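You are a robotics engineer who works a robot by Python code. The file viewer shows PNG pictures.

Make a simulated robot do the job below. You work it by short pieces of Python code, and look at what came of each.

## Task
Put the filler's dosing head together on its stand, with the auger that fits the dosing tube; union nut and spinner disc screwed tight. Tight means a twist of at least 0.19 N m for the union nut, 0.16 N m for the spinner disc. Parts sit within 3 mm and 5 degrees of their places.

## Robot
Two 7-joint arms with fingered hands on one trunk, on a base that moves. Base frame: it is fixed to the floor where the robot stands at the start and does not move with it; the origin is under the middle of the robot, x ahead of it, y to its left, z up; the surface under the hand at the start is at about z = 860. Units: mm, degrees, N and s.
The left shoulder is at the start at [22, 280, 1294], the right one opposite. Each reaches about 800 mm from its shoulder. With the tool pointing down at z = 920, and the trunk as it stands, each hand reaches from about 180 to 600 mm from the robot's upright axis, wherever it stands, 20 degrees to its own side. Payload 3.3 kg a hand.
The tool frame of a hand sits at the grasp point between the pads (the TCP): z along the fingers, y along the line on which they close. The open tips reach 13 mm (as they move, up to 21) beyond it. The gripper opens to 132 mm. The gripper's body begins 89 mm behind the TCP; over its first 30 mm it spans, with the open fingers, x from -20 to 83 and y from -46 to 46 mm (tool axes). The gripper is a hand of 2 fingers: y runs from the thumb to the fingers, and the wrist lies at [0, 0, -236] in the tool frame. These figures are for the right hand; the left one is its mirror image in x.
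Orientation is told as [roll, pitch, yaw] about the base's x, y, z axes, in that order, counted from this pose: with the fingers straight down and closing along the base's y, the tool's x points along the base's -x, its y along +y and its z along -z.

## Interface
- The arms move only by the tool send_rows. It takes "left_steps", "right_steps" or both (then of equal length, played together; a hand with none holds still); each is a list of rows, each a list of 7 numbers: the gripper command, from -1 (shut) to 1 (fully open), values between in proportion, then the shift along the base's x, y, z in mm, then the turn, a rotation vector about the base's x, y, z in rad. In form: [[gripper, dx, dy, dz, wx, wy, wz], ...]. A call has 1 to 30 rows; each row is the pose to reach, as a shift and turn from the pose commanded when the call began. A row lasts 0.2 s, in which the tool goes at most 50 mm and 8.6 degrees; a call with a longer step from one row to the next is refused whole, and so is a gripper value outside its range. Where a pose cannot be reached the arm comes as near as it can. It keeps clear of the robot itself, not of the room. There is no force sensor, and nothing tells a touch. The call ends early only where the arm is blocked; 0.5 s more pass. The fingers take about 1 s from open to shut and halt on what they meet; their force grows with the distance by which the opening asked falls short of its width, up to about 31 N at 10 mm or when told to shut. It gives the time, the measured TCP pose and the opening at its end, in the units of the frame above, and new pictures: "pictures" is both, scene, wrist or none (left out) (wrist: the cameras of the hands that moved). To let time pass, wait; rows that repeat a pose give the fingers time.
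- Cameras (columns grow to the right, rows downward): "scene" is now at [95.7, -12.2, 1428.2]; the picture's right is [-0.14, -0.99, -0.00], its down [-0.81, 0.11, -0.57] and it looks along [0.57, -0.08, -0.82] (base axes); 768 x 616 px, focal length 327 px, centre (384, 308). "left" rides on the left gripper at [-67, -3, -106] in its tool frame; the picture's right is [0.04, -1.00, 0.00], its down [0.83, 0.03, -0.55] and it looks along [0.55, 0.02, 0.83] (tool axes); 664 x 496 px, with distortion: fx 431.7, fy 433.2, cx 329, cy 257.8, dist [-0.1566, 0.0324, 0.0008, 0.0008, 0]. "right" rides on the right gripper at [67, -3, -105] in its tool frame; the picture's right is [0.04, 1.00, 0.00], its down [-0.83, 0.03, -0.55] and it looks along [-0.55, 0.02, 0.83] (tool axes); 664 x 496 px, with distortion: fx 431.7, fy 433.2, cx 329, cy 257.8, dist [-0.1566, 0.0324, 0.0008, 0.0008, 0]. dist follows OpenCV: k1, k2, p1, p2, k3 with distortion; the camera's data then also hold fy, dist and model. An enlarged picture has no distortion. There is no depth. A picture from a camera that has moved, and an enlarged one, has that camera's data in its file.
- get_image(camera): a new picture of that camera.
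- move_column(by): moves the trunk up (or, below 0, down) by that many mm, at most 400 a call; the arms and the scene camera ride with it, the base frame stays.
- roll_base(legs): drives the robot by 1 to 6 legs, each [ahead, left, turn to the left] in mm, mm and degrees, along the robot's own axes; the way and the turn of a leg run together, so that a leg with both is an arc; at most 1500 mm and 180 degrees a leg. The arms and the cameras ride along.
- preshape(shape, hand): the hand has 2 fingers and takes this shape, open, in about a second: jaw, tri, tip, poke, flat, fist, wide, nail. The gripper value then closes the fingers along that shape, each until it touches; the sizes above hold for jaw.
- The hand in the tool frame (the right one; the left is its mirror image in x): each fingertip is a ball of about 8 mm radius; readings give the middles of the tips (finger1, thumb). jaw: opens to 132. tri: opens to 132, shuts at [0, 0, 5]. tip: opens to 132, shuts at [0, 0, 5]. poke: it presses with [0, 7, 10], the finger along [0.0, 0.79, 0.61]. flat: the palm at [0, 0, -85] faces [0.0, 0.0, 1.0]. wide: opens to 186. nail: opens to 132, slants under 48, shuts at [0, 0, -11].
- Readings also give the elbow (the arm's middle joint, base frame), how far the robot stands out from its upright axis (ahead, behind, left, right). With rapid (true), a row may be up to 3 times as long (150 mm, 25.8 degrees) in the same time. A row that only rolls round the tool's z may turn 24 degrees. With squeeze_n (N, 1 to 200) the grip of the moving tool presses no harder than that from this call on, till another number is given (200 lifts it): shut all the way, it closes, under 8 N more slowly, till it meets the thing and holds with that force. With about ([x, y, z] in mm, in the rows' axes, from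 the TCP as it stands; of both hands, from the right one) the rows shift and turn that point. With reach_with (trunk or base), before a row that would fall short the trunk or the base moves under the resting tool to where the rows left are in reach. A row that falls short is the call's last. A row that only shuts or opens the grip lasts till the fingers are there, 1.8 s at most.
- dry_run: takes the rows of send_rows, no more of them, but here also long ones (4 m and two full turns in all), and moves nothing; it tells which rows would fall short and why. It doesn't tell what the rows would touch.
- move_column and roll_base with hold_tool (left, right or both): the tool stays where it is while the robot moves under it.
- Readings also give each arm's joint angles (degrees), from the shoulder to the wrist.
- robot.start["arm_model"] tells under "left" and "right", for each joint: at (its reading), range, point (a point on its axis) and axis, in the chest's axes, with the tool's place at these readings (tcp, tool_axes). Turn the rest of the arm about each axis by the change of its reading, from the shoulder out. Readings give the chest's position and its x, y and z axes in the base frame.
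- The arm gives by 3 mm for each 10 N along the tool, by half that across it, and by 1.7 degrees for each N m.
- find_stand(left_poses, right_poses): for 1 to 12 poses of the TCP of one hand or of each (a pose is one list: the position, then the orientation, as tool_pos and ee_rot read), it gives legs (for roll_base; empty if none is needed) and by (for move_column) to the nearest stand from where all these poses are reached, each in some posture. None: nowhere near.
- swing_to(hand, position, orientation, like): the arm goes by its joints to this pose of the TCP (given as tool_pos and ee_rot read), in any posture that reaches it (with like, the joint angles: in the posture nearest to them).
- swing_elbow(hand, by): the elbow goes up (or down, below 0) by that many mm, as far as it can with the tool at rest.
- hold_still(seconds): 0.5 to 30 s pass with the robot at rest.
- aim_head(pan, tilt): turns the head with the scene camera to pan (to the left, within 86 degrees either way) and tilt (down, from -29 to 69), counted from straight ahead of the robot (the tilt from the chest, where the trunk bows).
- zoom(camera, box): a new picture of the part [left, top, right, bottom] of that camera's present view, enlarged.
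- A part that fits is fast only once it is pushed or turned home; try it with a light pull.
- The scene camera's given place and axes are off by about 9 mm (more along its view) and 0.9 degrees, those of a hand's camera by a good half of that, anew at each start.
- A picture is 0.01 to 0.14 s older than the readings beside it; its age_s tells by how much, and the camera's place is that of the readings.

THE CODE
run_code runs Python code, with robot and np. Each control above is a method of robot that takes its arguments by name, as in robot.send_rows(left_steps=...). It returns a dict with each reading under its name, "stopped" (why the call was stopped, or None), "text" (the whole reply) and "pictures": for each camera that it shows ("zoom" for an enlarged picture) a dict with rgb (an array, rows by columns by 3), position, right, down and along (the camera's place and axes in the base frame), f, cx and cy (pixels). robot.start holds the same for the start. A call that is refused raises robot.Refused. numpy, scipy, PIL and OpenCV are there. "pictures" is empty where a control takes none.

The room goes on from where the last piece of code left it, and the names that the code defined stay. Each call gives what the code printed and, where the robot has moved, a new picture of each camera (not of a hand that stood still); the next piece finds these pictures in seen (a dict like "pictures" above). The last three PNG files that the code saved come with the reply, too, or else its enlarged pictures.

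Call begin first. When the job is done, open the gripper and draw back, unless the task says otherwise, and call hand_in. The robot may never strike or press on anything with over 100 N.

Request:
begin()

```text
The code runs in /workdir/runs/start0.
time_s: 0.0
left_tool_pos: [343.9, 51.2, 1212.0]
left_ee_rot: [0.1, 0.1, 0.1]
left_gripper_width: 132.1
left_shape: jaw
left_fingertips: [[0.0, 74.1, 4.6], [0.3, -75.1, 4.6]]
left_joint angles: [141.4, -3.3, -110.2, 86.4, -70.0, 52.1, -90.2]
left_elbow: [212.9, 237.7, 1509.9]
right_tool_pos: [284.6, -198.9, 1200.8]
right_ee_rot: [-0.1, 0.1, -0.1]
right_gripper_width: 131.9
right_shape: jaw
right_fingertips: [[0.0, 74.6, 4.8], [-0.1, -74.1, 4.3]]
right_joint angles: [137.0, 29.3, -94.9, 121.7, -83.6, 43.9, 93.2]
right_elbow: [206.5, -394.5, 1486.7]
trunk travel left (down, up): [-575.0, 186.0]
robot x, y, heading: [1.5, -2.8, 0.0]
stands out: [434.0, 280.0, 336.0, 458.0]
chest position: [5.4, -1.5, 1293.5]
chest axes: [[0.9999, 0.0, -0.0105], [0.0, 1.0, 0.0009], [0.0105, -0.0009, 0.9999]]
head pan, tilt: [-7.8, 54.8]
at 0 s; pictures: scene, right, left
```

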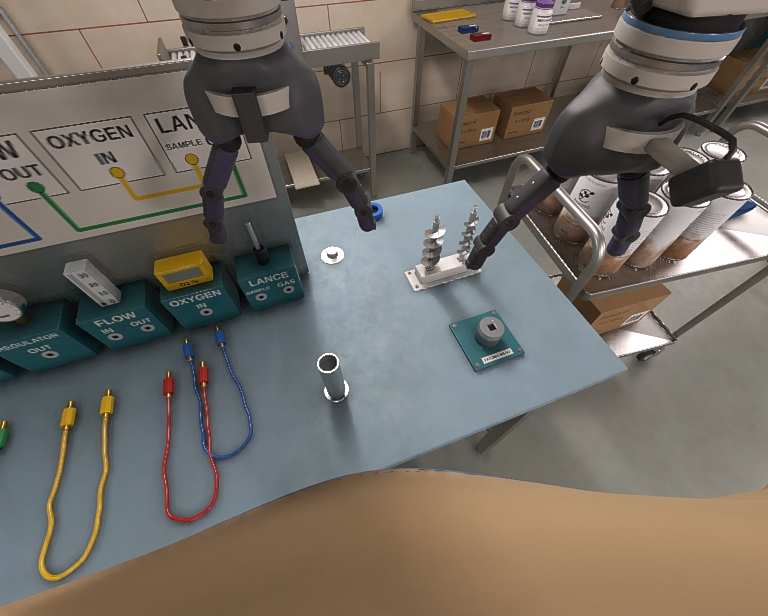

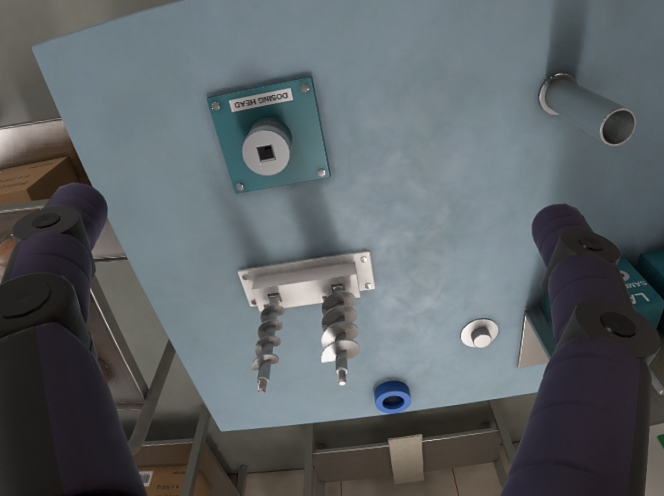

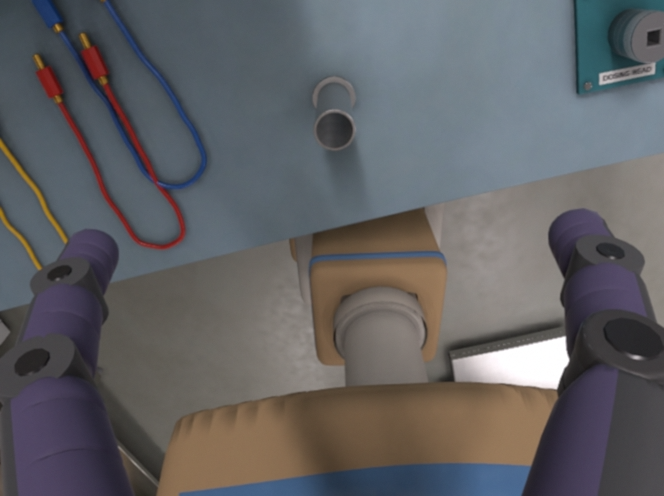

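```python
import numpy as np, cv2
from PIL import Image
print(robot.start.keys())
print(robot.start["arm_model"])
for k,v in robot.start['pictures'].items():
    print(k,{a:b for a,b in v.items() if a!='rgb'})
def save(name, rgb): Image.fromarray(np.asarray(rgb).astype(np.uint8)).save(name)
z=robot.zoom(camera='right',box=[200,60,340,200]); save('a.png',z['pictures']['zoom']['rgb'])
print({a:b for a,b in z['pictures']['zoom'].items() if a!='rgb'}, z['pictures']['zoom']['rgb'].shape)
z=robot.zoom(camera='right',box=[225,240,395,410]); save('b.png',z['pictures']['zoom']['rgb'])
z=robot.zoom(camera='right',box=[360,290,520,430]); save('c.png',z['pictures']['zoom']['rgb'])
```

```text
dict_keys(['stopped', 'text', 'time_s', 'left_tool_pos', 'left_ee_rot', 'left_gripper_width', 'left_shape', 'left_fingertips', 'left_joint angles', 'left_elbow', 'right_tool_pos', 'right_ee_rot', 'right_gripper_width', 'right_shape', 'right_fingertips', 'right_joint angles', 'right_elbow', 'trunk travel left (down, up)', 'robot x, y, heading', 'stands out', 'chest position', 'chest axes', 'head pan, tilt', 'pictures', 'arm_model'])
{'left': {'at': [141.35, -3.31, -110.23, 86.37, -69.98, 52.07, -90.17], 'range': [[-66.0, 170.0], [-23.0, 147.0], [-147.0, 147.0], [2.0, 144.0], [-84.0, 84.0], [-115.0, 115.0], [-172.0, 172.0]], 'point': [[15.9, 215.4, 0.7], [15.9, 281.4, 0.7], [70.2, 276.5, 69.0], [203.5, 238.3, 221.0], [275.2, 52.5, 202.7], [331.6, 52.7, 159.9], [332.3, 52.6, 104.9]], 'axis': [[0.0, -1.0, 0.0009], [-0.783, 0.0006, 0.6221], [-0.621, 0.057, -0.7817], [0.7471, 0.3446, -0.5684], [-0.6048, -0.0024, -0.7964], [-0.0034, 1.0, -0.0004], [-0.0125, 0.0004, 0.9999]], 'slides': [False, False, False, False, False, False, False], 'tcp': [334.5, 52.6, -76.5], 'tool_axes': [[-0.9999, -0.0003, -0.0125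], [-0.0003, 1.0, -0.0004], [0.0125, -0.0004, -0.9999]]}, 'right': {'at': [137.04, 29.35, -94.86, 121.75, -83.55, 43.9, 93.24], 'range': [[-66.0, 170.0], [-23.0, 147.0], [-147.0, 147.0], [2.0, 144.0], [-84.0, 84.0], [-115.0, 115.0], [-172.0, 172.0]], 'point': [[15.9, -212.9, 1.1], [15.9, -279.0, 1.2], [67.6, -321.8, 57.1], [199.5, -397.0, 196.1], [224.3, -198.5, 199.8], [273.9, -195.8, 149.4], [274.6, -195.9, 94.4]], 'axis': [[0.0, -1.0, 0.0009], [0.7339, -0.0006, -0.6792], [0.5921, -0.4895, 0.6402], [-0.703, 0.0746, 0.7072], [0.7108, 0.0408, 0.7023], [-0.0556, 0.9985, -0.0018], [0.0124, -0.0011, -0.9999]], 'slides': [False, False, False, False, False, False, False], 'tcp': [276.8, -196.1, -86.9], 'tool_axes': [[-0.9999, 0.0009, -0.0124], [0.0009, 1.0, -0.0011], [0.0124, -0.0011, -0.9999]]}}
scene {'position': array([  95.7,  -12.2, 1428.2]), 'right': array([-1.363e-01, -9.907e-01, -5.000e-04]), 'down': array([-0.8117,  0.112 , -0.5732]), 'along': array([ 0.5679, -0.0777, -0.8194]), 'f': 327.4, 'cx': 384.0, 'cy': 308.0, 'age_s': 0.029}
right {'position': array([ 220.3, -200.1, 1307.4]), 'right': array([-3.870e-02,  9.992e-01,  1.000e-04]), 'down': array([0.833 , 0.0323, 0.5524]), 'along': array([ 0.5519,  0.0214, -0.8336]), 'f': 431.7, 'cx': 329.0, 'cy': 257.8, 'fy': 433.2, 'dist': array([-0.1566,  0.0324,  0.0008,  0.0008,  0.    ]), 'model': 'radial', 'age_s': 0.033}
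left {'position': array([ 409.3,   47.2, 1317.4]), 'right': array([-4.020e-02, -9.992e-01,  6.000e-04]), 'down': array([-0.8319,  0.0338,  0.5539]), 'along': array([-0.5534,  0.0218, -0.8326]), 'f': 431.7, 'cx': 329.0, 'cy': 257.8, 'fy': 433.2, 'dist': array([-0.1566,  0.0324,  0.0008,  0.0008,  0.    ]), 'model': 'radial', 'age_s': 0.028}
{'position': array([ 220.3, -200.1, 1307.4]), 'right': array([-3.870e-02,  9.992e-01,  1.000e-04]), 'down': array([0.833 , 0.0323, 0.5524]), 'along': array([ 0.5519,  0.0214, -0.8336]), 'f': 1436.0, 'cx': 539.1, 'cy': 690.0, 'age_s': 0.033} (498, 664, 3)
at 0 s; pictures: a.png, b.png, c.png
```

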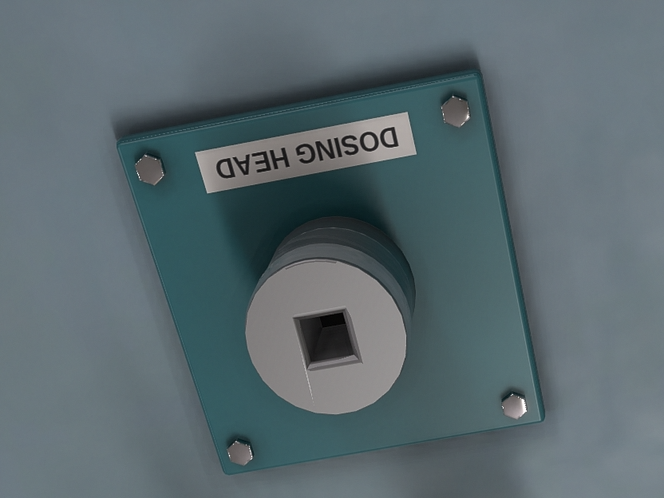

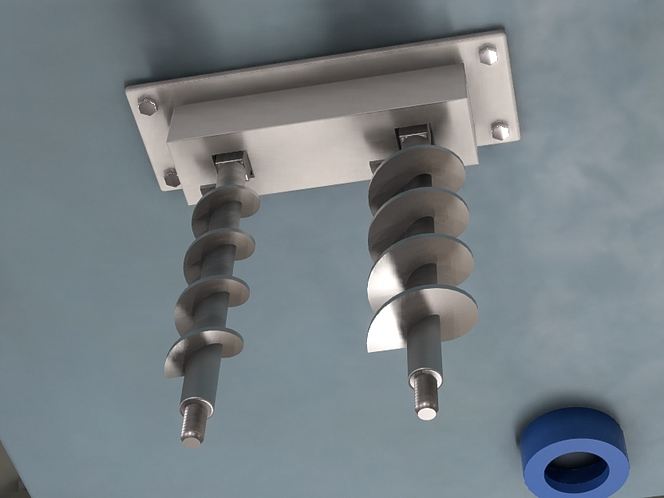

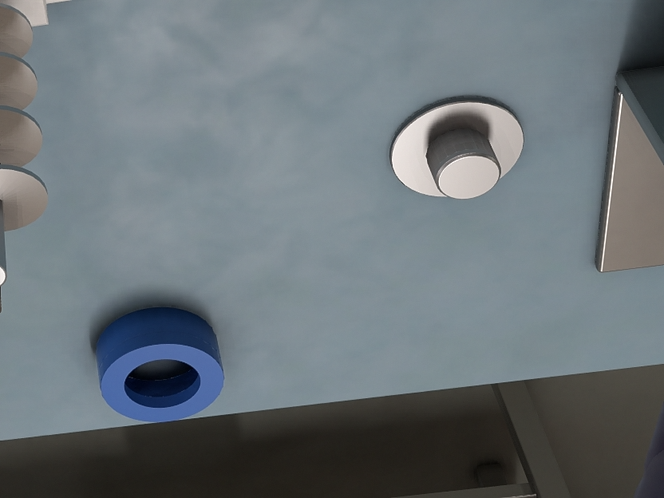

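```python
P={}
z=robot.zoom(camera='right',box=[525,50,655,170]); save('a.png',z['pictures']['zoom']['rgb']); P['r_tube']=z['pictures']['zoom']
z=robot.zoom(camera='left',box=[280,60,390,170]); save('b.png',z['pictures']['zoom']['rgb']); P['l_tube']=z['pictures']['zoom']
z=robot.zoom(camera='scene',box=[290,180,540,410]); save('c.png',z['pictures']['zoom']['rgb']); P['s_all']=z['pictures']['zoom']
```

```text
at 0 s; pictures: a.png, b.png, c.png
```

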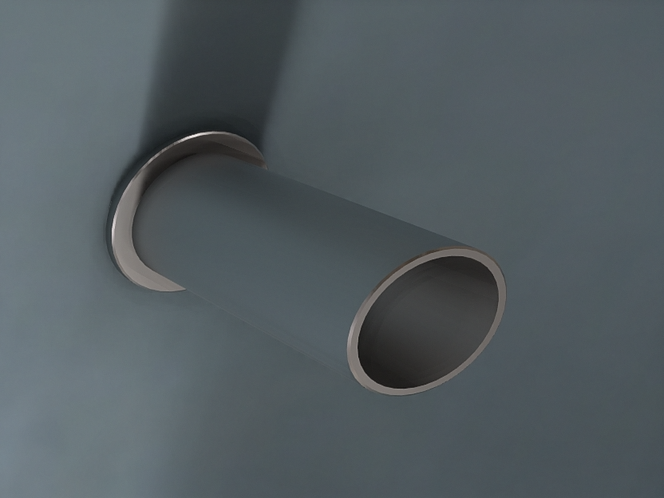

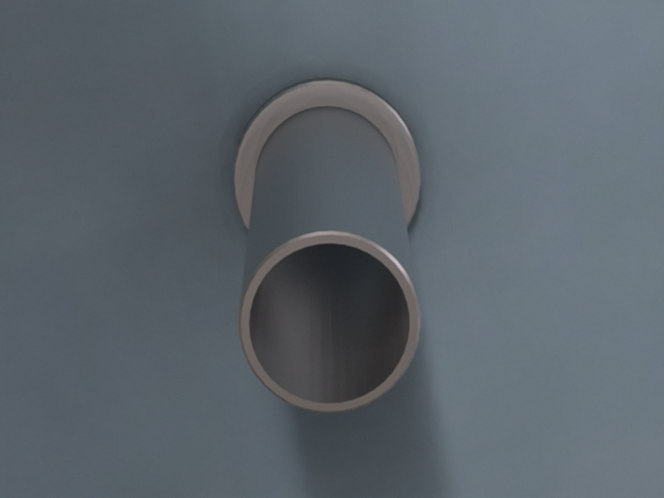

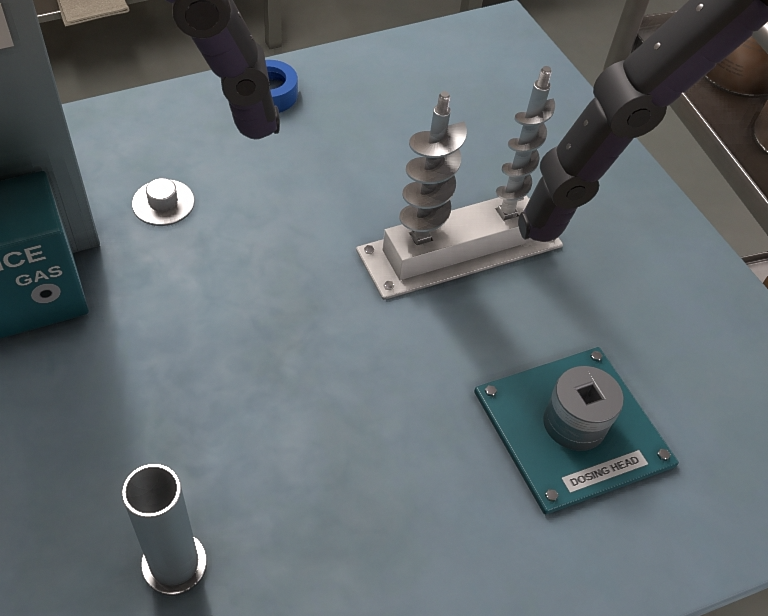

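```python
from scipy.spatial.transform import Rotation as Rot
from scipy.optimize import least_squares
np.set_printoptions(precision=2,suppress=True,linewidth=160)
def ray(c,u,v):
    if 'dist' in c and c.get('dist') is not None:
        K=np.array([[c['f'],0,c['cx']],[0,c.get('fy',c['f']),c['cy']],[0,0,1.]])
        x,y=cv2.undistortPointsIter(np.array([[[u,v]]],float),K,np.array(c['dist'],float),None,None,(3,100,1e-9))[0,0]
    else:
        x=(u-c['cx'])/c['f']; y=(v-c['cy'])/c.get('fy',c['f'])
    d=np.array(c['along'])+x*np.array(c['right'])+y*np.array(c['down'])
    return np.array(c['position'],float), d/np.linalg.norm(d)
def onz(c,u,v,z):
    o,d=ray(c,u,v); return o+d*(z-o[2])/d[2]
def proj(c,p):
    p=np.atleast_2d(p)-np.array(c['position'])
    M=np.array([c['right'],c['down'],c['along']]).T
    q=p@np.linalg.inv(M).T
    x=q[:,0]/q[:,2]; y=q[:,1]/q[:,2]
    if 'dist' in c and c.get('dist') is not None:
        k1,k2,p1,p2,k3=c['dist']; r2=x*x+y*y; f=1+k1*r2+k2*r2*r2+k3*r2**3
        x,y=x*f+2*p1*x*y+p2*(r2+2*x*x), y*f+p1*(r2+2*y*y)+2*p2*x*y
    return np.c_[c['cx']+c['f']*x,c['cy']+c.get('fy',c['f'])*y]
def tri(obs):
    A=np.zeros((3,3));b=np.zeros(3);R=[]
    for c,u,v in obs:
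        o,d=ray(c,u,v);M=np.eye(3)-np.outer(d,d);A+=M;b+=M@o;R.append((o,M))
    p=np.linalg.solve(A,b)
    return p,[round(float(np.linalg.norm(M@(p-o))),2) for o,M in R]
def Z(cam,box,name=None):
    z=robot.zoom(camera=cam,box=[int(round(b)) for b in box])['pictures']['zoom']
    if name: save(name,z['rgb'])
    return z
P['r_stand']=Z('right',[200,60,340,200]);P['r_aug']=Z('right',[225,240,395,410]);P['r_nut']=Z('right',[360,290,520,430])
S=P['s_all']
print('tube top',tri([(P['r_tube'],427,321),(P['l_tube'],329,321)]),tri([(P['r_tube'],427,321),(P['l_tube'],329,321),(S,153,489)]))
print('tube base',tri([(P['r_tube'],190,211),(P['l_tube'],328,172)]))
print('stand top',tri([(P['r_stand'],327,338),(S,590,393)]))
L=robot.start['pictures']['left']
print('stand top',tri([(P['r_stand'],327,338),(L,655,37)]))
print('big tip',tri([(P['r_aug'],427,413),(S,444,96)]))
print('small tip',tri([(P['r_aug'],191,442),(S,546,71)]))
print('disc top',tri([(P['r_nut'],469,176),(S,161,190)]))
print('nut top',onz(P['r_nut'],162,383,880))
a=onz(P['l_tube'],249,322,965);b=onz(P['l_tube'],410,322,965);print('tube ID',np.linalg.norm(a-b))
a=onz(P['l_tube'],240,322,965);b=onz(P['l_tube'],420,322,965);print('tube OD',np.linalg.norm(a-b))
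a=onz(P['l_tube'],235,178,863);b=onz(P['l_tube'],421,178,863);print('flange',np.linalg.norm(a-b))
a=onz(P['r_aug'],368,300,950);b=onz(P['r_aug'],478,315,950);print('big',np.linalg.norm(a-b))
a=onz(P['r_aug'],175,305,940);b=onz(P['r_aug'],250,292,940);print('small',np.linalg.norm(a-b))
a=onz(P['r_nut'],99,385,880);b=onz(P['r_nut'],224,381,880);print('nut OD',np.linalg.norm(a-b))
a=onz(P['r_nut'],124,385,880);b=onz(P['r_nut'],200,381,880);print('nut ID',np.linalg.norm(a-b))
a=onz(P['r_nut'],391,155,862);b=onz(P['r_nut'],524,140,862);print('disc OD',np.linalg.norm(a-b))
a=onz(P['r_nut'],438,180,880);b=onz(P['r_nut'],500,172,880);print('hub OD',np.linalg.norm(a-b))
a=onz(P['r_stand'],246,338,905);b=onz(P['r_stand'],406,338,905);print('stand OD',np.linalg.norm(a-b))
```

```text
tube top (array([302.79,  47.08, 969.01]), [0.45, 0.45]) (array([307.63,  42.18, 983.22]), [8.9, 4.66, 8.92])
tube base (array([302.99,  46.67, 854.91]), [1.58, 1.58])
stand top (array([ 366.26, -248.43,  929.18]), [8.69, 8.69])
stand top (array([ 371.06, -258.46,  904.48]), [4.31, 4.31])
big tip (array([ 555.91, -174.28, 1030.27]), [5.08, 5.08])
small tip (array([ 584.19, -256.69, 1021.21]), [4.44, 4.44])
disc top (array([640.78,  33.14, 882.5 ]), [6.66, 6.66])
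nut top [769.71 -78.17 880.  ]
tube ID 30.857873537035882
tube OD 34.49949720597249
flange 44.05674125374546
big 45.168718088488845
small 32.28152167040225
nut OD 57.35778933230512
nut ID 34.85297771404458
disc OD 54.93202001853718
hub OD 24.907334445747995
stand OD 46.26591040038904
at 0 s; pictures: 008_zoom.png, 009_zoom.png, 010_zoom.png
```

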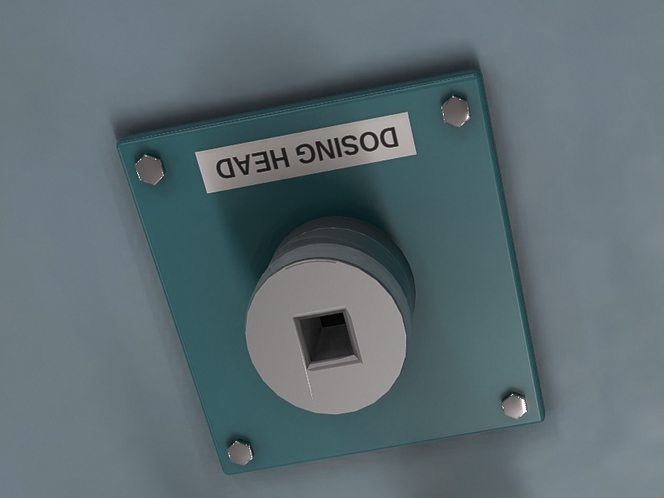

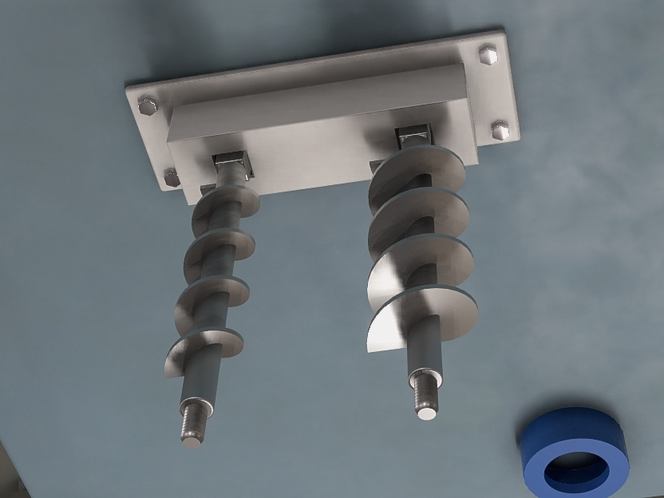

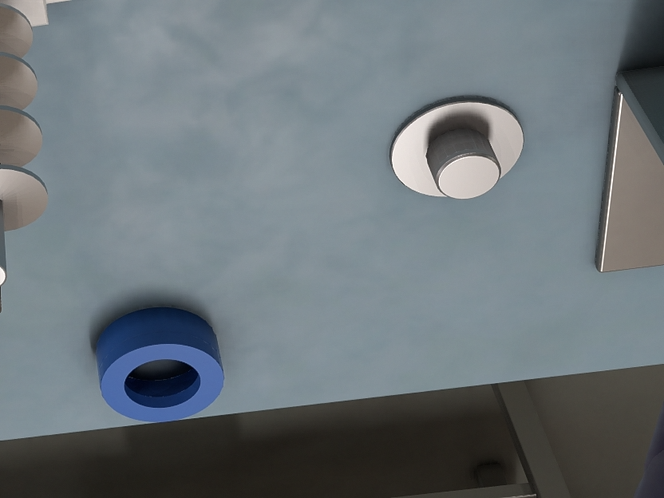

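```python
R0=np.diag([-1.,1,-1])
def Rof(rpy): return Rot.from_euler('xyz',rpy,degrees=True).as_matrix()@R0
def rpyof(R): return Rot.from_matrix(R@R0).as_euler('xyz',degrees=True)
def Rz(a): return Rot.from_euler('z',a,degrees=True).as_matrix()
def Ry(a): return Rot.from_euler('y',a,degrees=True).as_matrix()
def Rx(a): return Rot.from_euler('x',a,degrees=True).as_matrix()
for uv in [(100,282),(300,238),(450,201),(660,152)]: print('edge',onz(L,*uv,858))
Sc=robot.start['pictures']['scene']
for uv in [(626,368),(466,181),(296,219),(400,462),(0,605)]: print('corner',onz(Sc,*uv,858))
for name,poses in [('nut',[[770,-78,872,0,0,0]]),('nut tilt',[[770,-78,872,0,-35,0]]),('disc',[[640,20,875,0,0,0]]),('aug',[[584,-257,1000,0,0,0],[584,-257,1040,0,0,0],[371,-255,1070,0,0,0],[371,-255,1020,0,0,0]]),('tube',[[303,47,950,0,0,0],[371,-255,1150,0,0,0],[371,-255,990,0,0,0]])]:
    r=robot.find_stand(right_poses=poses); print(name,r['text'])
```

```text
edge [ 76.75 380.02 858.  ]
edge [134.82  94.03 858.  ]
edge [179.12 -88.11 858.  ]
edge [ 240.98 -346.11  858.  ]
corner [ 292.01 -498.94  858.  ]
corner [ 905.99 -364.79  858.  ]
corner [804.91 123.71 858.  ]
corner [189.65 -50.65 858.  ]
corner [ 92.05 492.87 858.  ]
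nut legs: [[75.0, -75.0, 0.0], [0.0, 0.0, 60.0]]
by: -200.0
nut tilt legs: [[75.0, 0.0, 0.0], [0.0, 0.0, 30.0]]
by: -200.0
disc legs: [[0.0, 0.0, 60.0]]
by: 0.0
aug legs: [[75.0, 0.0, 0.0], [0.0, 0.0, 15.0]]
by: -200.0
tube legs: [[0.0, 75.0, 0.0]]
by: 100.0
at 0 s; pictures: scene
```

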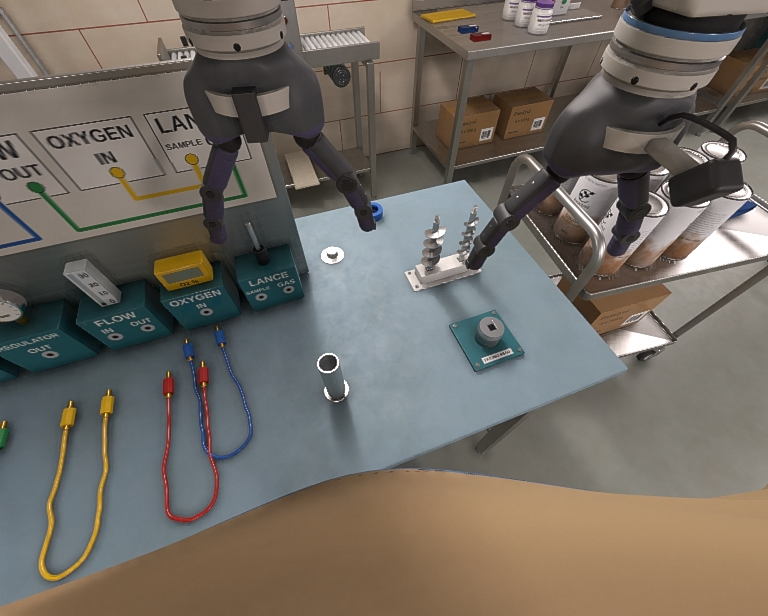

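```python
z=Z('left',[200,150,560,420],'a.png')
AM=robot.start['arm_model']
def fk(hand,q):
    m=AM[hand]; T=np.eye(4); pts=[]
    for i in range(7):
        a=np.array(m['axis'][i]);p=np.array(m['point'][i])
        pts.append(T[:3,:3]@p+T[:3,3])
        R=Rot.from_rotvec(a/np.linalg.norm(a)*np.radians(q[i]-m['at'][i])).as_matrix()
        Ti=np.eye(4);Ti[:3,:3]=R;Ti[:3,3]=p-R@p; T=T@Ti
    return T[:3,:3]@np.array(m['tcp'])+T[:3,3], T[:3,:3]@np.array(m['tool_axes']).T, np.array(pts)
print(fk('right',AM['right']['at']))
print(fk('right',[0,0,0,0,0,0,0]))
print(fk('left',[0,0,0,0,0,0,0]))
r=robot.dry_run(right_steps=[[1,300,-58,-150,0,0,0]]);print(r['text'])
print(r.keys())
```

```text
(array([ 276.8, -196.1,  -86.9]), array([[-1.  ,  0.  ,  0.01],
       [ 0.  ,  1.  , -0.  ],
       [-0.01, -0.  , -1.  ]]), array([[  15.9, -212.9,    1.1],
       [  15.9, -279. ,    1.2],
       [  67.6, -321.8,   57.1],
       [ 199.5, -397. ,  196.1],
       [ 224.3, -198.5,  199.8],
       [ 273.9, -195.8,  149.4],
       [ 274.6, -195.9,   94.4]]))
(array([  18.32, -279.59, -795.25]), array([[-0.,  1.,  0.],
       [ 1.,  0., -0.],
       [-0.,  0., -1.]]), array([[  15.9 , -212.9 ,    1.1 ],
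       [  15.93, -279.  ,    1.13],
       [  16.2 , -279.12,  -86.22],
       [  45.14, -279.25, -290.02],
       [  17.4 , -279.41, -488.16],
       [  17.64, -279.49, -558.93],
       [  17.78, -279.5 , -613.93]]))
(array([  18.55,  280.92, -795.77]), array([[ 0.,  1.,  0.],
       [ 1., -0., -0.],
       [-0.,  0., -1.]]), array([[  15.9 ,  215.4 ,    0.7 ],
       [  15.94,  281.4 ,    0.59],
       [  16.19,  281.41,  -86.8 ],
       [  45.22,  281.2 , -290.49],
       [  17.52,  281.08, -488.55],
       [  17.72,  280.99, -559.35],
       [  17.89,  281.02, -614.36]]))
right hand would fall short: row 1 (row 1: joint 3 at its end (1 is at the shoulder); short by 60.0 mm and 0.0 degrees; another posture of the arm reaches the last pose; with reach_with the robot looks for a place from which the rows are in reach)
right fingertips at the last pose, as now bent (base frame): [[584.0, -181.0, 1047.0], [584.0, -329.0, 1048.0]]
dict_keys(['stopped', 'text', 'right hand would fall short', 'right fingertips at the last pose, as now bent (base frame)', 'pictures'])
at 0 s; pictures: scene, a.png
```

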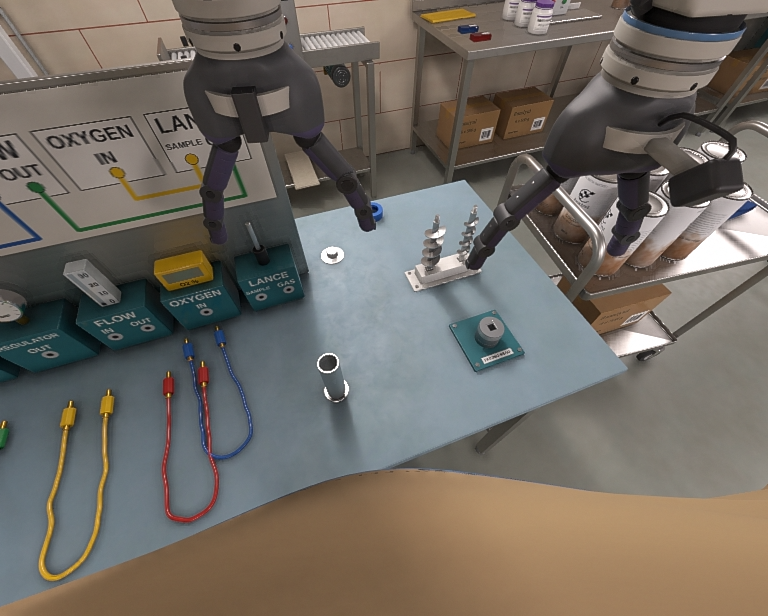

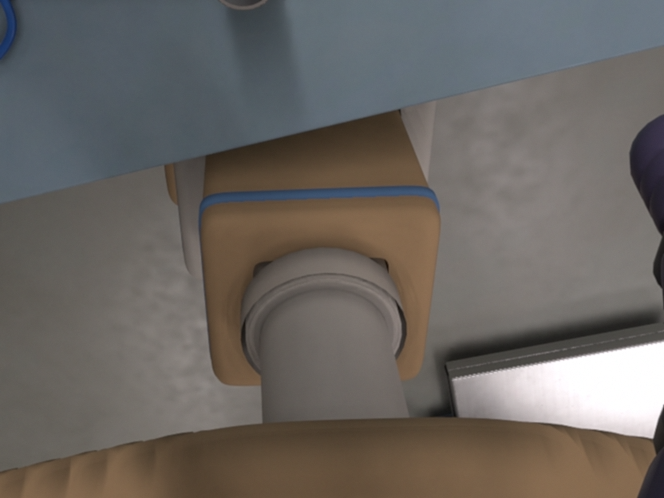

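```python
for zz in [600,700,800,850,900,950]:
    print(zz,[onz(L,*uv,zz)[:2] for uv in [(310,258),(445,255),(318,365),(437,357)]])
print([onz(L,*uv,0)[:2] for uv in [(450,350),(565,330),(455,385)]])
ST=dict(robot.start)
def upd(r):
    for k,v in r.items():
        if k not in('pictures','text','stopped'): ST[k]=v
    return r
def chestT():
    return np.array(ST['chest position']),np.array(ST['chest axes']).T
def ik(hand,p,R,q0=None,chest=None,margin=3,wreg=0.02):
    cp,cR=chest if chest is not None else chestT()
    pl=cR.T@(np.array(p)-cp);Rl=cR.T@R
    rg=np.array(AM[hand]['range']);lo=rg[:,0]+margin;hi=rg[:,1]-margin
    if q0 is None:q0=ST[hand+'_joint angles']
    q0=np.clip(q0,lo+.01,hi-.01)
    def f(q):
        a,b,_=fk(hand,q)
        return np.r_[a-pl,Rot.from_matrix(b@Rl.T).as_rotvec()*300,wreg*(q-q0)]
    s=least_squares(f,q0,bounds=(lo,hi),max_nfev=60)
    e=f(s.x); el=cR@fk(hand,s.x)[2][3]+cp
    return s.x,np.linalg.norm(e[:3]),np.degrees(np.linalg.norm(e[3:6])/300),el
import time
t=time.time()
for q0 in [[60,30,-30,90,0,0,0],[90,60,-70,60,-60,60,90],[90,60,-70,60,60,-60,-90]]:
    print(ik('right',[584,-257,1040],Rof([0,0,0]),q0))
print(time.time()-t)
```

```text
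600 [array([-66.47, 103.92]), array([ -70.2 , -167.16]), array([-376.15,  105.06]), array([-363.18, -181.9 ])]
700 [array([-0.15, 96.01]), array([  -3.36, -137.28]), array([-266.67,   96.99]), array([-255.5 , -149.96])]
800 [array([66.17, 88.11]), array([  63.48, -107.4 ]), array([-157.18,   88.93]), array([-147.83, -118.03])]
850 [array([99.33, 84.15]), array([ 96.9 , -92.46]), array([-102.44,   84.9 ]), array([ -93.99, -102.06])]
900 [array([132.49,  80.2 ]), array([130.31, -77.52]), array([-47.69,  80.86]), array([-40.15, -86.09])]
950 [array([165.65,  76.25]), array([163.73, -62.58]), array([ 7.05, 76.83]), array([ 13.69, -70.13])]
[array([-968.95, -426.6 ]), array([-885.4 , -934.41]), array([-1206.44,  -482.09])]
(array([ 102.43,   -0.52, -144.  ,   28.59,  -64.28,   50.83,   37.75]), np.float64(23.002099185647282), np.float64(4.590087904982445), array([ 310.8 , -261.25, 1332.37]))
(array([ 102.43,   -0.52, -144.  ,   28.59,  -64.29,   50.83,   37.75]), np.float64(23.003225083681176), np.float64(4.589881927403088), array([ 310.8 , -261.25, 1332.37]))
(array([ 82.69,  -2.72,  -0.6 ,  12.29,   3.03, -94.5 , -90.24]), np.float64(0.39655857292725094), np.float64(0.060091193753201086), array([ 313.39, -266.39, 1283.18]))
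0.9956037998199463
at 0 s; pictures: none, as the robot has not moved
```

```python
def chest_at(x,y,h,z): return (np.array([x,y,z])+Rz(h)@np.array([4,0,0]),Rz(h))
def Rtilt(az,tilt):  # yaw az, fingers tilted forward (away from camera side) by tilt
    return Rz(az)@Ry(-tilt)@R0
print(Rtilt(0,40), rpyof(Rtilt(20,40)))
qB=[40,30,-30,90,20,-70,-90]
for ch in [(0,0,0,1294),(0,0,0,1400),(0,0,13,1400),(0,0,30,1400),(0,0,13,1470)]:
    c=chest_at(*ch);print(ch)
    for nm,p,R in [('aug',[584,-257,990],Rof([0,0,13])),('aug up',[584,-257,1040],Rof([0,0,13])),('stand',[371,-255,1020],Rof([0,0,13])),('tube hi',[371,-255,1160],Rof([0,0,13])),('tube',[303,47,950],Rof([0,0,13]))]:
        q,e,a,el=ik('right',p,R,qB,c);print('  ',nm,q.round(),round(e,1),round(a,1),el.round())
```

```text
[[-0.77  0.    0.64]
 [ 0.    1.    0.  ]
 [-0.64  0.   -0.77]] [  0. -40.  20.]
(0, 0, 0, 1294)
   aug [  77.   -2.   -0.   12.    0.  -89. -101.] 3.6 0.5 [ 310. -268. 1259.]
   aug up [  82.   -2.   -0.   12.    0.  -94. -101.] 1.2 0.2 [ 312. -268. 1284.]
   stand [  11.   -1.   -4.  116.    0. -112.  -99.] 95.4 15.5 [ 106. -273. 1016.]
   tube hi [  15.   -1.   -4.  126.    0. -112.  -99.] 163.6 29.2 [ 124. -272. 1022.]
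   tube [  23.  -20.  -51.   86.   15. -112.  -63.] 35.4 5.0 [ 143. -159. 1058.]
(0, 0, 0, 1400)
   aug [  67.   -2.   -1.   12.    0.  -76. -101.] 18.1 2.6 [ 299. -268. 1313.]
   aug up [  72.   -2.   -1.   12.    0.  -82. -101.] 9.6 1.4 [ 305. -268. 1337.]
   stand [  12.   -1.   -4.  105.    0. -112.  -99.] 37.1 5.1 [ 110. -273. 1123.]
   tube hi [  12.   -1.   -4.  119.    0. -112.  -99.] 112.3 18.9 [ 107. -273. 1122.]
   tube [  20.  -20.  -51.   74.   15. -102.  -65.] 2.6 0.4 [ 128. -159. 1157.]
(0, 0, 13, 1400)
   aug [  46.    8.    6.   50.    8.  -97. -109.] 0.0 0.0 [ 314. -259. 1223.]
   aug up [  48.    9.    4.   57.   13. -106. -111.] 0.0 0.0 [ 319. -262. 1230.]
   stand [  -3.   -1.   11.  122.    0. -112. -101.] 40.4 7.0 [  96. -267. 1109.]
   tube hi [  24.   54.  -67.  141.   81. -112.  -97.] 108.2 20.0 [ 217. -464. 1231.]
   tube [  18.  -10.  -52.   87.   30. -108.  -66.] 0.0 0.0 [ 170. -175. 1138.]
(0, 0, 30, 1400)
   aug [  24.   19.   21.   80.   22. -111. -120.] 0.0 0.0 [ 325. -254. 1163.]
   aug up [  28.   17.   29.   82.    0. -112. -106.] 28.0 2.1 [ 336. -242. 1170.]
   stand [ -22.   49.  -25.  141.   81. -112. -105.] 28.5 6.8 [ 219. -442. 1207.]
   tube hi [ -19.   53.  -23.  141.   81. -112. -105.] 141.6 13.7 [ 241. -444. 1219.]
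   tube [   8.    2.  -41.  106.   18. -112.  -49.] 0.1 0.0 [ 205. -192. 1115.]
(0, 0, 13, 1470)
   aug [  51.    9.    7.   26.   -0.  -78. -102.] 0.0 0.0 [ 328. -262. 1312.]
   aug up [  46.    8.    7.   45.    6.  -92. -107.] 0.0 0.0 [ 315. -259. 1294.]
   stand [  -0.    0.   10.  112.    1. -112. -101.] 1.1 0.2 [ 111. -268. 1180.]
   tube hi [  -6.   -1.   10.  132.    0. -112. -101.] 75.5 14.0 [  79. -268. 1179.]
   tube [ 14. -13. -46.  73.  28. -92. -71.] 0.0 0.0 [ 146. -164. 1205.]
at 0 s; pictures: none, as the robot has not moved
```

```python
# fast vectorised fk + scan of the elbow circle
def rodr(a,th):
    K=np.array([[0,-a[2],a[1]],[a[2],0,-a[0]],[-a[1],a[0],0]])
    return np.eye(3)+np.sin(th)*K+(1-np.cos(th))*K@K
AX={h:[np.array(a)/np.linalg.norm(a) for a in AM[h]['axis']] for h in AM}
PT={h:np.array(AM[h]['point']) for h in AM}
def fkj(hand,q):
    m=AM[hand];R=np.eye(3);t=np.zeros(3);ps=[];axs=[]
    for i in range(7):
        a=AX[hand][i];p=PT[hand][i]
        ps.append(R@p+t);axs.append(R@a)
        Ri=rodr(a,np.radians(q[i]-m['at'][i])); t=t+R@(p-Ri@p);R=R@Ri
    tcp=R@np.array(m['tcp'])+t;ps=np.array(ps);axs=np.array(axs)
    J=np.vstack([np.cross(axs,tcp-ps).T,300*axs.T])*np.pi/180
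    return tcp,R@np.array(m['tool_axes']).T,ps,J
def ik2(hand,p,R,q0,chest=None,it=60,center=True):
    cp,cR=chest if chest is not None else chestT()
    pl=cR.T@(np.array(p,float)-cp);Rl=cR.T@R
    rg=np.array(AM[hand]['range']);lo=rg[:,0];hi=rg[:,1];q=np.clip(np.array(q0,float),lo+1,hi-1)
    for k in range(it):
        a,b,ps,J=fkj(hand,q)
        e=np.r_[pl-a,300*Rot.from_matrix(Rl@b.T).as_rotvec()]
        Jp=J.T@np.linalg.inv(J@J.T+0.05*np.eye(6))
        g=np.exp(-(q-lo)/12)-np.exp(-(hi-q)/12)
        dq=Jp@e+((np.eye(7)-np.linalg.pinv(J)@J)@g*15 if (center and k<it-6) else 0)
        n=np.abs(dq).max()
        if n>15:dq*=15/n
        q=np.clip(q+dq,lo,hi)
    a,b,ps,J=fkj(hand,q);e=np.r_[pl-a,300*Rot.from_matrix(Rl@b.T).as_rotvec()]
    return q,float(np.linalg.norm(e)),float(min((q-lo).min(),(hi-q).min())),cR@ps[3]+cp
qA=[120,40,-100,100,-70,50,90]; qB=[30,50,-40,100,50,-90,-90]
for ch in [(0,0,0,1294),(0,0,13,1200),(0,0,13,1294),(0,0,13,1400),(0,0,13,1470)]:
    c=chest_at(*ch);print(ch)
    for nm,p,R in [('aug',[584,-257,990],Rof([0,0,13])),('aug up',[584,-257,1040],Rof([0,0,13])),('stand',[371,-255,1020],Rof([0,0,13])),('tube hi',[371,-255,1160],Rof([0,0,13])),('tube',[303,47,950],Rof([0,0,13]))]:
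        for q0 in (qA,qB):
            q,e,m,el=ik2('right',p,R,q0,c)
            if e<2: print('  ',nm,'A' if q[5]>0 else 'B',q.round(),round(m),el.round())
```

```text
(0, 0, 0, 1294)
   aug up B [  82.   -2.   -0.   12.    0.  -94. -101.] 10 [ 312. -268. 1285.]
   stand A [ 117.   31. -125.  110.  -64.   15.   62.] 20 [ 259. -410. 1401.]
   tube hi A [ 140.   27. -128.  106.  -67.   39.   58.] 17 [ 204. -392. 1492.]
   tube A [  99.  -23. -113.   78.  -66.   14.   89.] 0 [ 277. -143. 1327.]
(0, 0, 13, 1200)
   aug A [ 112.   16. -145.   41.  -74.   50.   22.] 2 [ 362. -269. 1286.]
   stand A [ 143.   48. -130.  127.  -73.   28.   71.] 11 [ 266. -434. 1357.]
   tube hi A [ 164.   35. -137.  110.  -81.   53.   54.] 3 [ 202. -395. 1435.]
   tube A [ 120.   -8. -113.  102.  -57.   24.  110.] 15 [ 312. -147. 1336.]
(0, 0, 13, 1294)
   aug A [ 100.   20. -133.   41.  -69.   36.   24.] 14 [ 373. -284. 1325.]
   aug B [  51.   11.    2.   63.   13. -115. -111.] 0 [ 330. -266. 1139.]
   aug up A [ 107.   19. -138.   42.  -72.   41.   23.] 9 [ 368. -281. 1357.]
   stand A [ 123.   51. -127.  128.  -70.    9.   72.] 14 [ 303. -435. 1390.]
   tube hi A [ 151.   46. -131.  123.  -75.   36.   67.] 9 [ 245. -428. 1477.]
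   tube A [ 103.  -10. -116.   96.  -61.   10.  106.] 13 [ 337. -132. 1346.]
(0, 0, 13, 1400)
   aug A [  84.   15. -139.   27.  -55.   40.   28.] 8 [ 370. -258. 1349.]
   aug B [  48.    7.    4.   47.   23.  -96. -121.] 19 [ 318. -253. 1229.]
   aug up A [  91.   19. -132.   35.  -65.   34.   23.] 15 [ 374. -274. 1390.]
   aug up B [  49.    9.   -0.   56.   24. -106. -120.] 9 [ 322. -261. 1233.]
   stand B [  98.   51. -122.  119.  -65.   -8.   65.] 19 [ 326. -429. 1414.]
   tube hi A [ 130.   51. -128.  128.  -71.   16.   72.] 13 [ 290. -436. 1519.]
   tube B [  81.  -10. -116.   80.  -64.   -5.   92.] 13 [ 334. -130. 1345.]
   tube B [  18.  -10.  -51.   87.   26. -108.  -64.] 7 [ 167. -175. 1137.]
(0, 0, 13, 1470)
   aug B [  51.    9.    8.   26.    1.  -77. -103.] 24 [ 328. -262. 1312.]
   aug up A [  81.   13. -144.   24.  -49.   43.   32.] 3 [ 366. -253. 1403.]
   aug up B [  48.    7.    6.   43.   20.  -91. -119.] 24 [ 318. -252. 1298.]
   stand B [  81.   50. -116.  109.  -60.  -15.   56.] 24 [ 327. -422. 1427.]
   stand B [  -0.    8.   -1.  112.   21. -113. -109.] 2 [ 119. -301. 1183.]
   tube hi A [ 114.   52. -126.  126.  -68.    3.   70.] 16 [ 313. -433. 1539.]
   tube B [  65.  -11. -111.   63.  -65.  -15.   75.] 12 [ 308. -133. 1343.]
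   tube B [ 13. -12. -45.  74.  20. -93. -64.] 11 [ 146. -168. 1203.]
at 0 s; pictures: none, as the robot has not moved
```

```python
G={'left':1.0,'right':1.0}
def pose(h): return np.array(ST[h+'_tool_pos'],float),Rof(ST[h+'_ee_rot'])
def rep(h='right'):
    print(h,'t',ST['time_s'],'pos',ST[h+'_tool_pos'],'rot',ST[h+'_ee_rot'],'w',ST[h+'_gripper_width'],'q',ST[h+'_joint angles'],'tips',ST[h+'_fingertips'])
def send(h,rows,**kw):
    r=upd(robot.send_rows(**{h+'_steps':[[float(x) for x in row] for row in rows]},**kw))
    G[h]=rows[-1][0]
    if r['stopped']: print('STOPPED',r['stopped'])
    if 'short' in r['text']: print([l for l in r['text'].split('\n') if 'short' in l])
    return r
def mkrows(h,d,w,g,step,astep,hold=0):
    n=max(1,int(np.ceil(max(np.linalg.norm(d)/step,np.degrees(np.linalg.norm(w))/astep))))
    return [[g,*(d*k/n),*(w*k/n)] for k in range(1,n+1)]+[[g,*d,*w]]*hold
def rel(h,d=(0,0,0),w=(0,0,0),g=None,step=30,astep=6,hold=0,**kw):
    g=G[h] if g is None else g
    d=np.array(d,float);w=np.radians(np.array(w,float))
    n=max(1,int(np.ceil(max(np.linalg.norm(d)/step,np.degrees(np.linalg.norm(w))/astep))))
    parts=int(np.ceil(n/28))
    for i in range(parts):
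        r=send(h,mkrows(h,d/parts,w/parts,g,step,astep,hold),**kw)
        if r['stopped'] or 'short' in r['text']: break
    return r
def goto(h,p,R=None,g=None,step=30,astep=6,fix=True,check=True,**kw):
    p0,Rc=pose(h);R=Rc if R is None else R;p=np.array(p,float)
    d=p-p0;w=Rot.from_matrix(R@Rc.T).as_rotvec()
    if check and np.linalg.norm(d)+np.linalg.norm(w)*200>30:
        n=10;t=robot.dry_run(**{h+'_steps':[[G[h],*map(float,d*k/n),*map(float,w*k/n)] for k in range(1,n+1)]})['text']
        if 'would fall short' in t: print('DRY:',t); raise RuntimeError('out of reach')
    r=rel(h,d,np.degrees(w),g,step,astep,**kw)
    if fix and not r['stopped']:
        p0,Rc=pose(h);d=p-p0;w=Rot.from_matrix(R@Rc.T).as_rotvec()
        if (np.linalg.norm(d)>0.5 or np.degrees(np.linalg.norm(w))>0.3) and np.linalg.norm(d)<10: r=rel(h,d,np.degrees(w),None,step,astep,**kw)
    return r
def img(cam):
    r=robot.get_image(camera=cam); return r['pictures'][cam]
r=upd(robot.roll_base(legs=[[0,0,15]]));print(r['text'])
```

```text
time_s: 1.4
left_tool_pos: [318.8, 135.8, 1212.0]
left_ee_rot: [0.1, 0.1, 15.0]
left_gripper_width: 132.1
left_shape: jaw
left_fingertips: [[0.0, 74.1, 4.6], [0.3, -75.1, 4.6]]
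left_joint angles: [141.4, -3.3, -110.2, 86.4, -70.0, 52.1, -90.2]
left_elbow: [145.3, 283.9, 1511.1]
right_tool_pos: [326.2, -119.0, 1200.7]
right_ee_rot: [0.2, 0.0, 14.9]
right_gripper_width: 131.9
right_shape: jaw
right_fingertips: [[0.0, 74.6, 4.8], [-0.1, -74.1, 4.3]]
right_joint angles: [137.0, 29.4, -94.8, 121.9, -83.5, 43.9, 93.3]
right_elbow: [303.1, -332.0, 1487.5]
trunk travel left (down, up): [-575.0, 186.0]
robot x, y, heading: [1.5, -2.5, 14.9]
stands out: [434.0, 290.0, 335.0, 458.0]
chest position: [7.3, -0.8, 1293.5]
chest axes: [[0.9661, 0.2578, -0.0104], [-0.2578, 0.9662, 0.0012], [0.0104, 0.0015, 0.9999]]
head pan, tilt: [-7.8, 54.8]
at 1 s; pictures: scene, right, left
```

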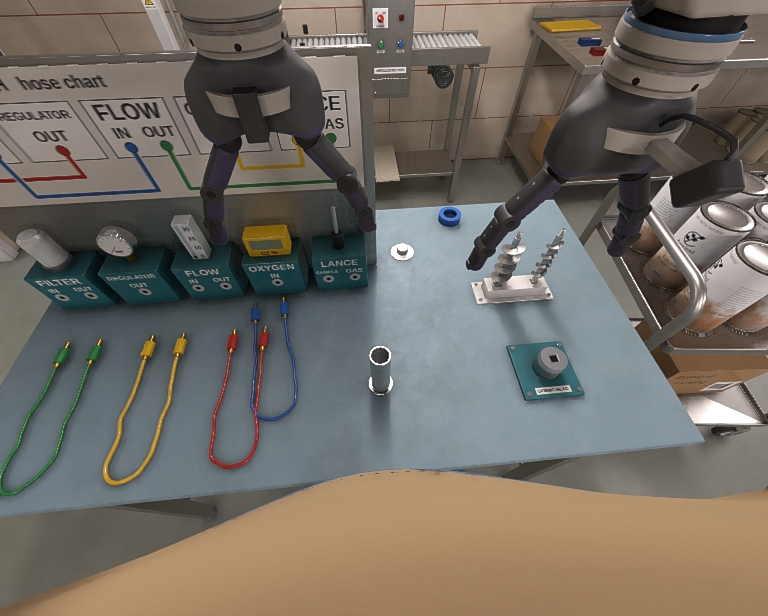

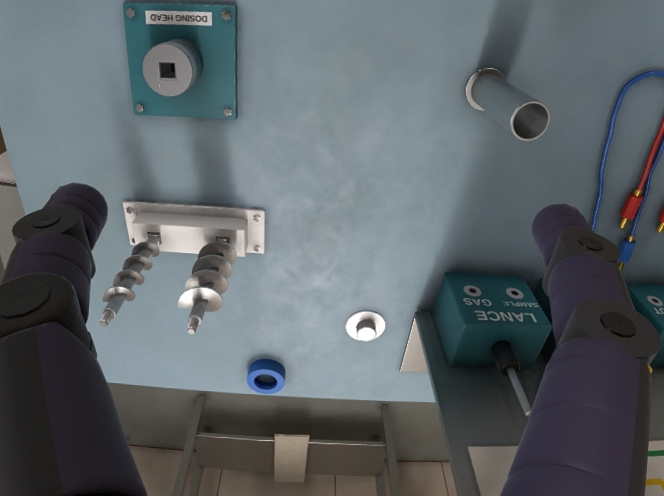

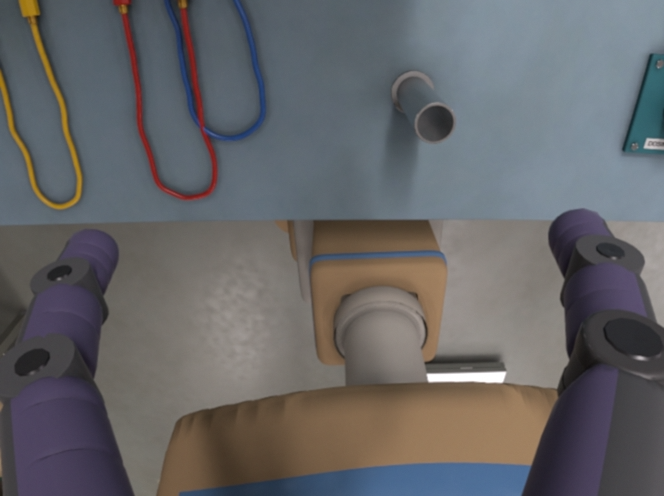

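```python
def zoom_at(cam,p,size_mm,name=None,c=None):
    c=c or img(cam); uv=proj(c,p)[0]; dist=np.dot(np.array(p)-c['position'],c['along'])
    H,W=c['rgb'].shape[:2]
    hw=max(size_mm/2*c['f']/dist,12); hh=hw*H/W
    l=np.clip(uv[0]-hw,0,W-2*hw) if 2*hw<W else 0; t=np.clip(uv[1]-hh,0,H-2*hh) if 2*hh<H else 0
    z=Z(cam,[l,t,min(W,l+2*hw),min(H,t+2*hh)],name); z['cam']=cam
    if cam!='scene': z['tcp']=pose(cam)
    return z
def sheet(ims,name,cols=3,scale=1.0):
    ims=[np.asarray(i['rgb'] if isinstance(i,dict) else i) for i in ims]
    ims=[cv2.resize(i,None,fx=scale,fy=scale,interpolation=cv2.INTER_AREA) for i in ims]
    h=max(i.shape[0] for i in ims);w=max(i.shape[1] for i in ims);rows=(len(ims)+cols-1)//cols
    S=np.zeros((rows*h,cols*w,3),np.uint8)
    for k,i in enumerate(ims): S[k//cols*h:k//cols*h+i.shape[0],k%cols*w:k%cols*w+i.shape[1]]=i
    save(name,S)
V=[]
stand=np.array([368,-255,880.])
rack=np.array([565,-213,930.])
def view():
    c=img('right');c['tcp']=pose('right')
    d={'full':c,'stand':zoom_at('right',stand,170,c=c)}
    uv=proj(c,rack)[0]
    if 0<uv[0]<664 and 0<uv[1]<496: d['rack']=zoom_at('right',rack,230,c=c)
    V.append(d);rep()
view()
for p,rpy in [([330,-230,1130],[0,0,15]),([350,-250,1040],[0,0,15]),([370,-300,1060],[0,0,60])]:
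    goto('right',p,Rof(rpy),fix=False); view()
sheet([v['full'] for v in V],'a.png',2,0.8);sheet([v['stand'] for v in V],'b.png',2,0.8)
```

```text
right t 1.4 pos [326.2, -119.0, 1200.7] rot [0.2, 0.0, 14.9] w 131.9 q [137.0, 29.4, -94.8, 121.9, -83.5, 43.9, 93.3] tips [[0.0, 74.6, 4.8], [-0.1, -74.1, 4.3]]
right t 3.0 pos [328.6, -229.6, 1131.1] rot [-0.1, 0.1, 15.0] w 131.9 q [145.4, 49.9, -118.4, 139.8, -74.6, 33.6, 85.7] tips [[0.0, 74.6, 4.8], [-0.1, -74.1, 4.3]]
right t 4.4 pos [350.7, -249.9, 1039.4] rot [-0.1, 0.0, 15.0] w 131.9 q [130.3, 53.6, -127.2, 137.9, -71.2, 12.4, 78.7] tips [[0.0, 74.6, 4.8], [-0.1, -74.1, 4.3]]
right t 7.2 pos [368.5, -299.4, 1060.7] rot [0.1, 0.0, 59.8] w 131.9 q [138.1, 63.0, -130.0, 132.2, -79.5, 17.3, 18.6] tips [[0.0, 74.6, 4.8], [-0.1, -74.1, 4.3]]
at 7 s; pictures: scene, right, a.png, b.png
```

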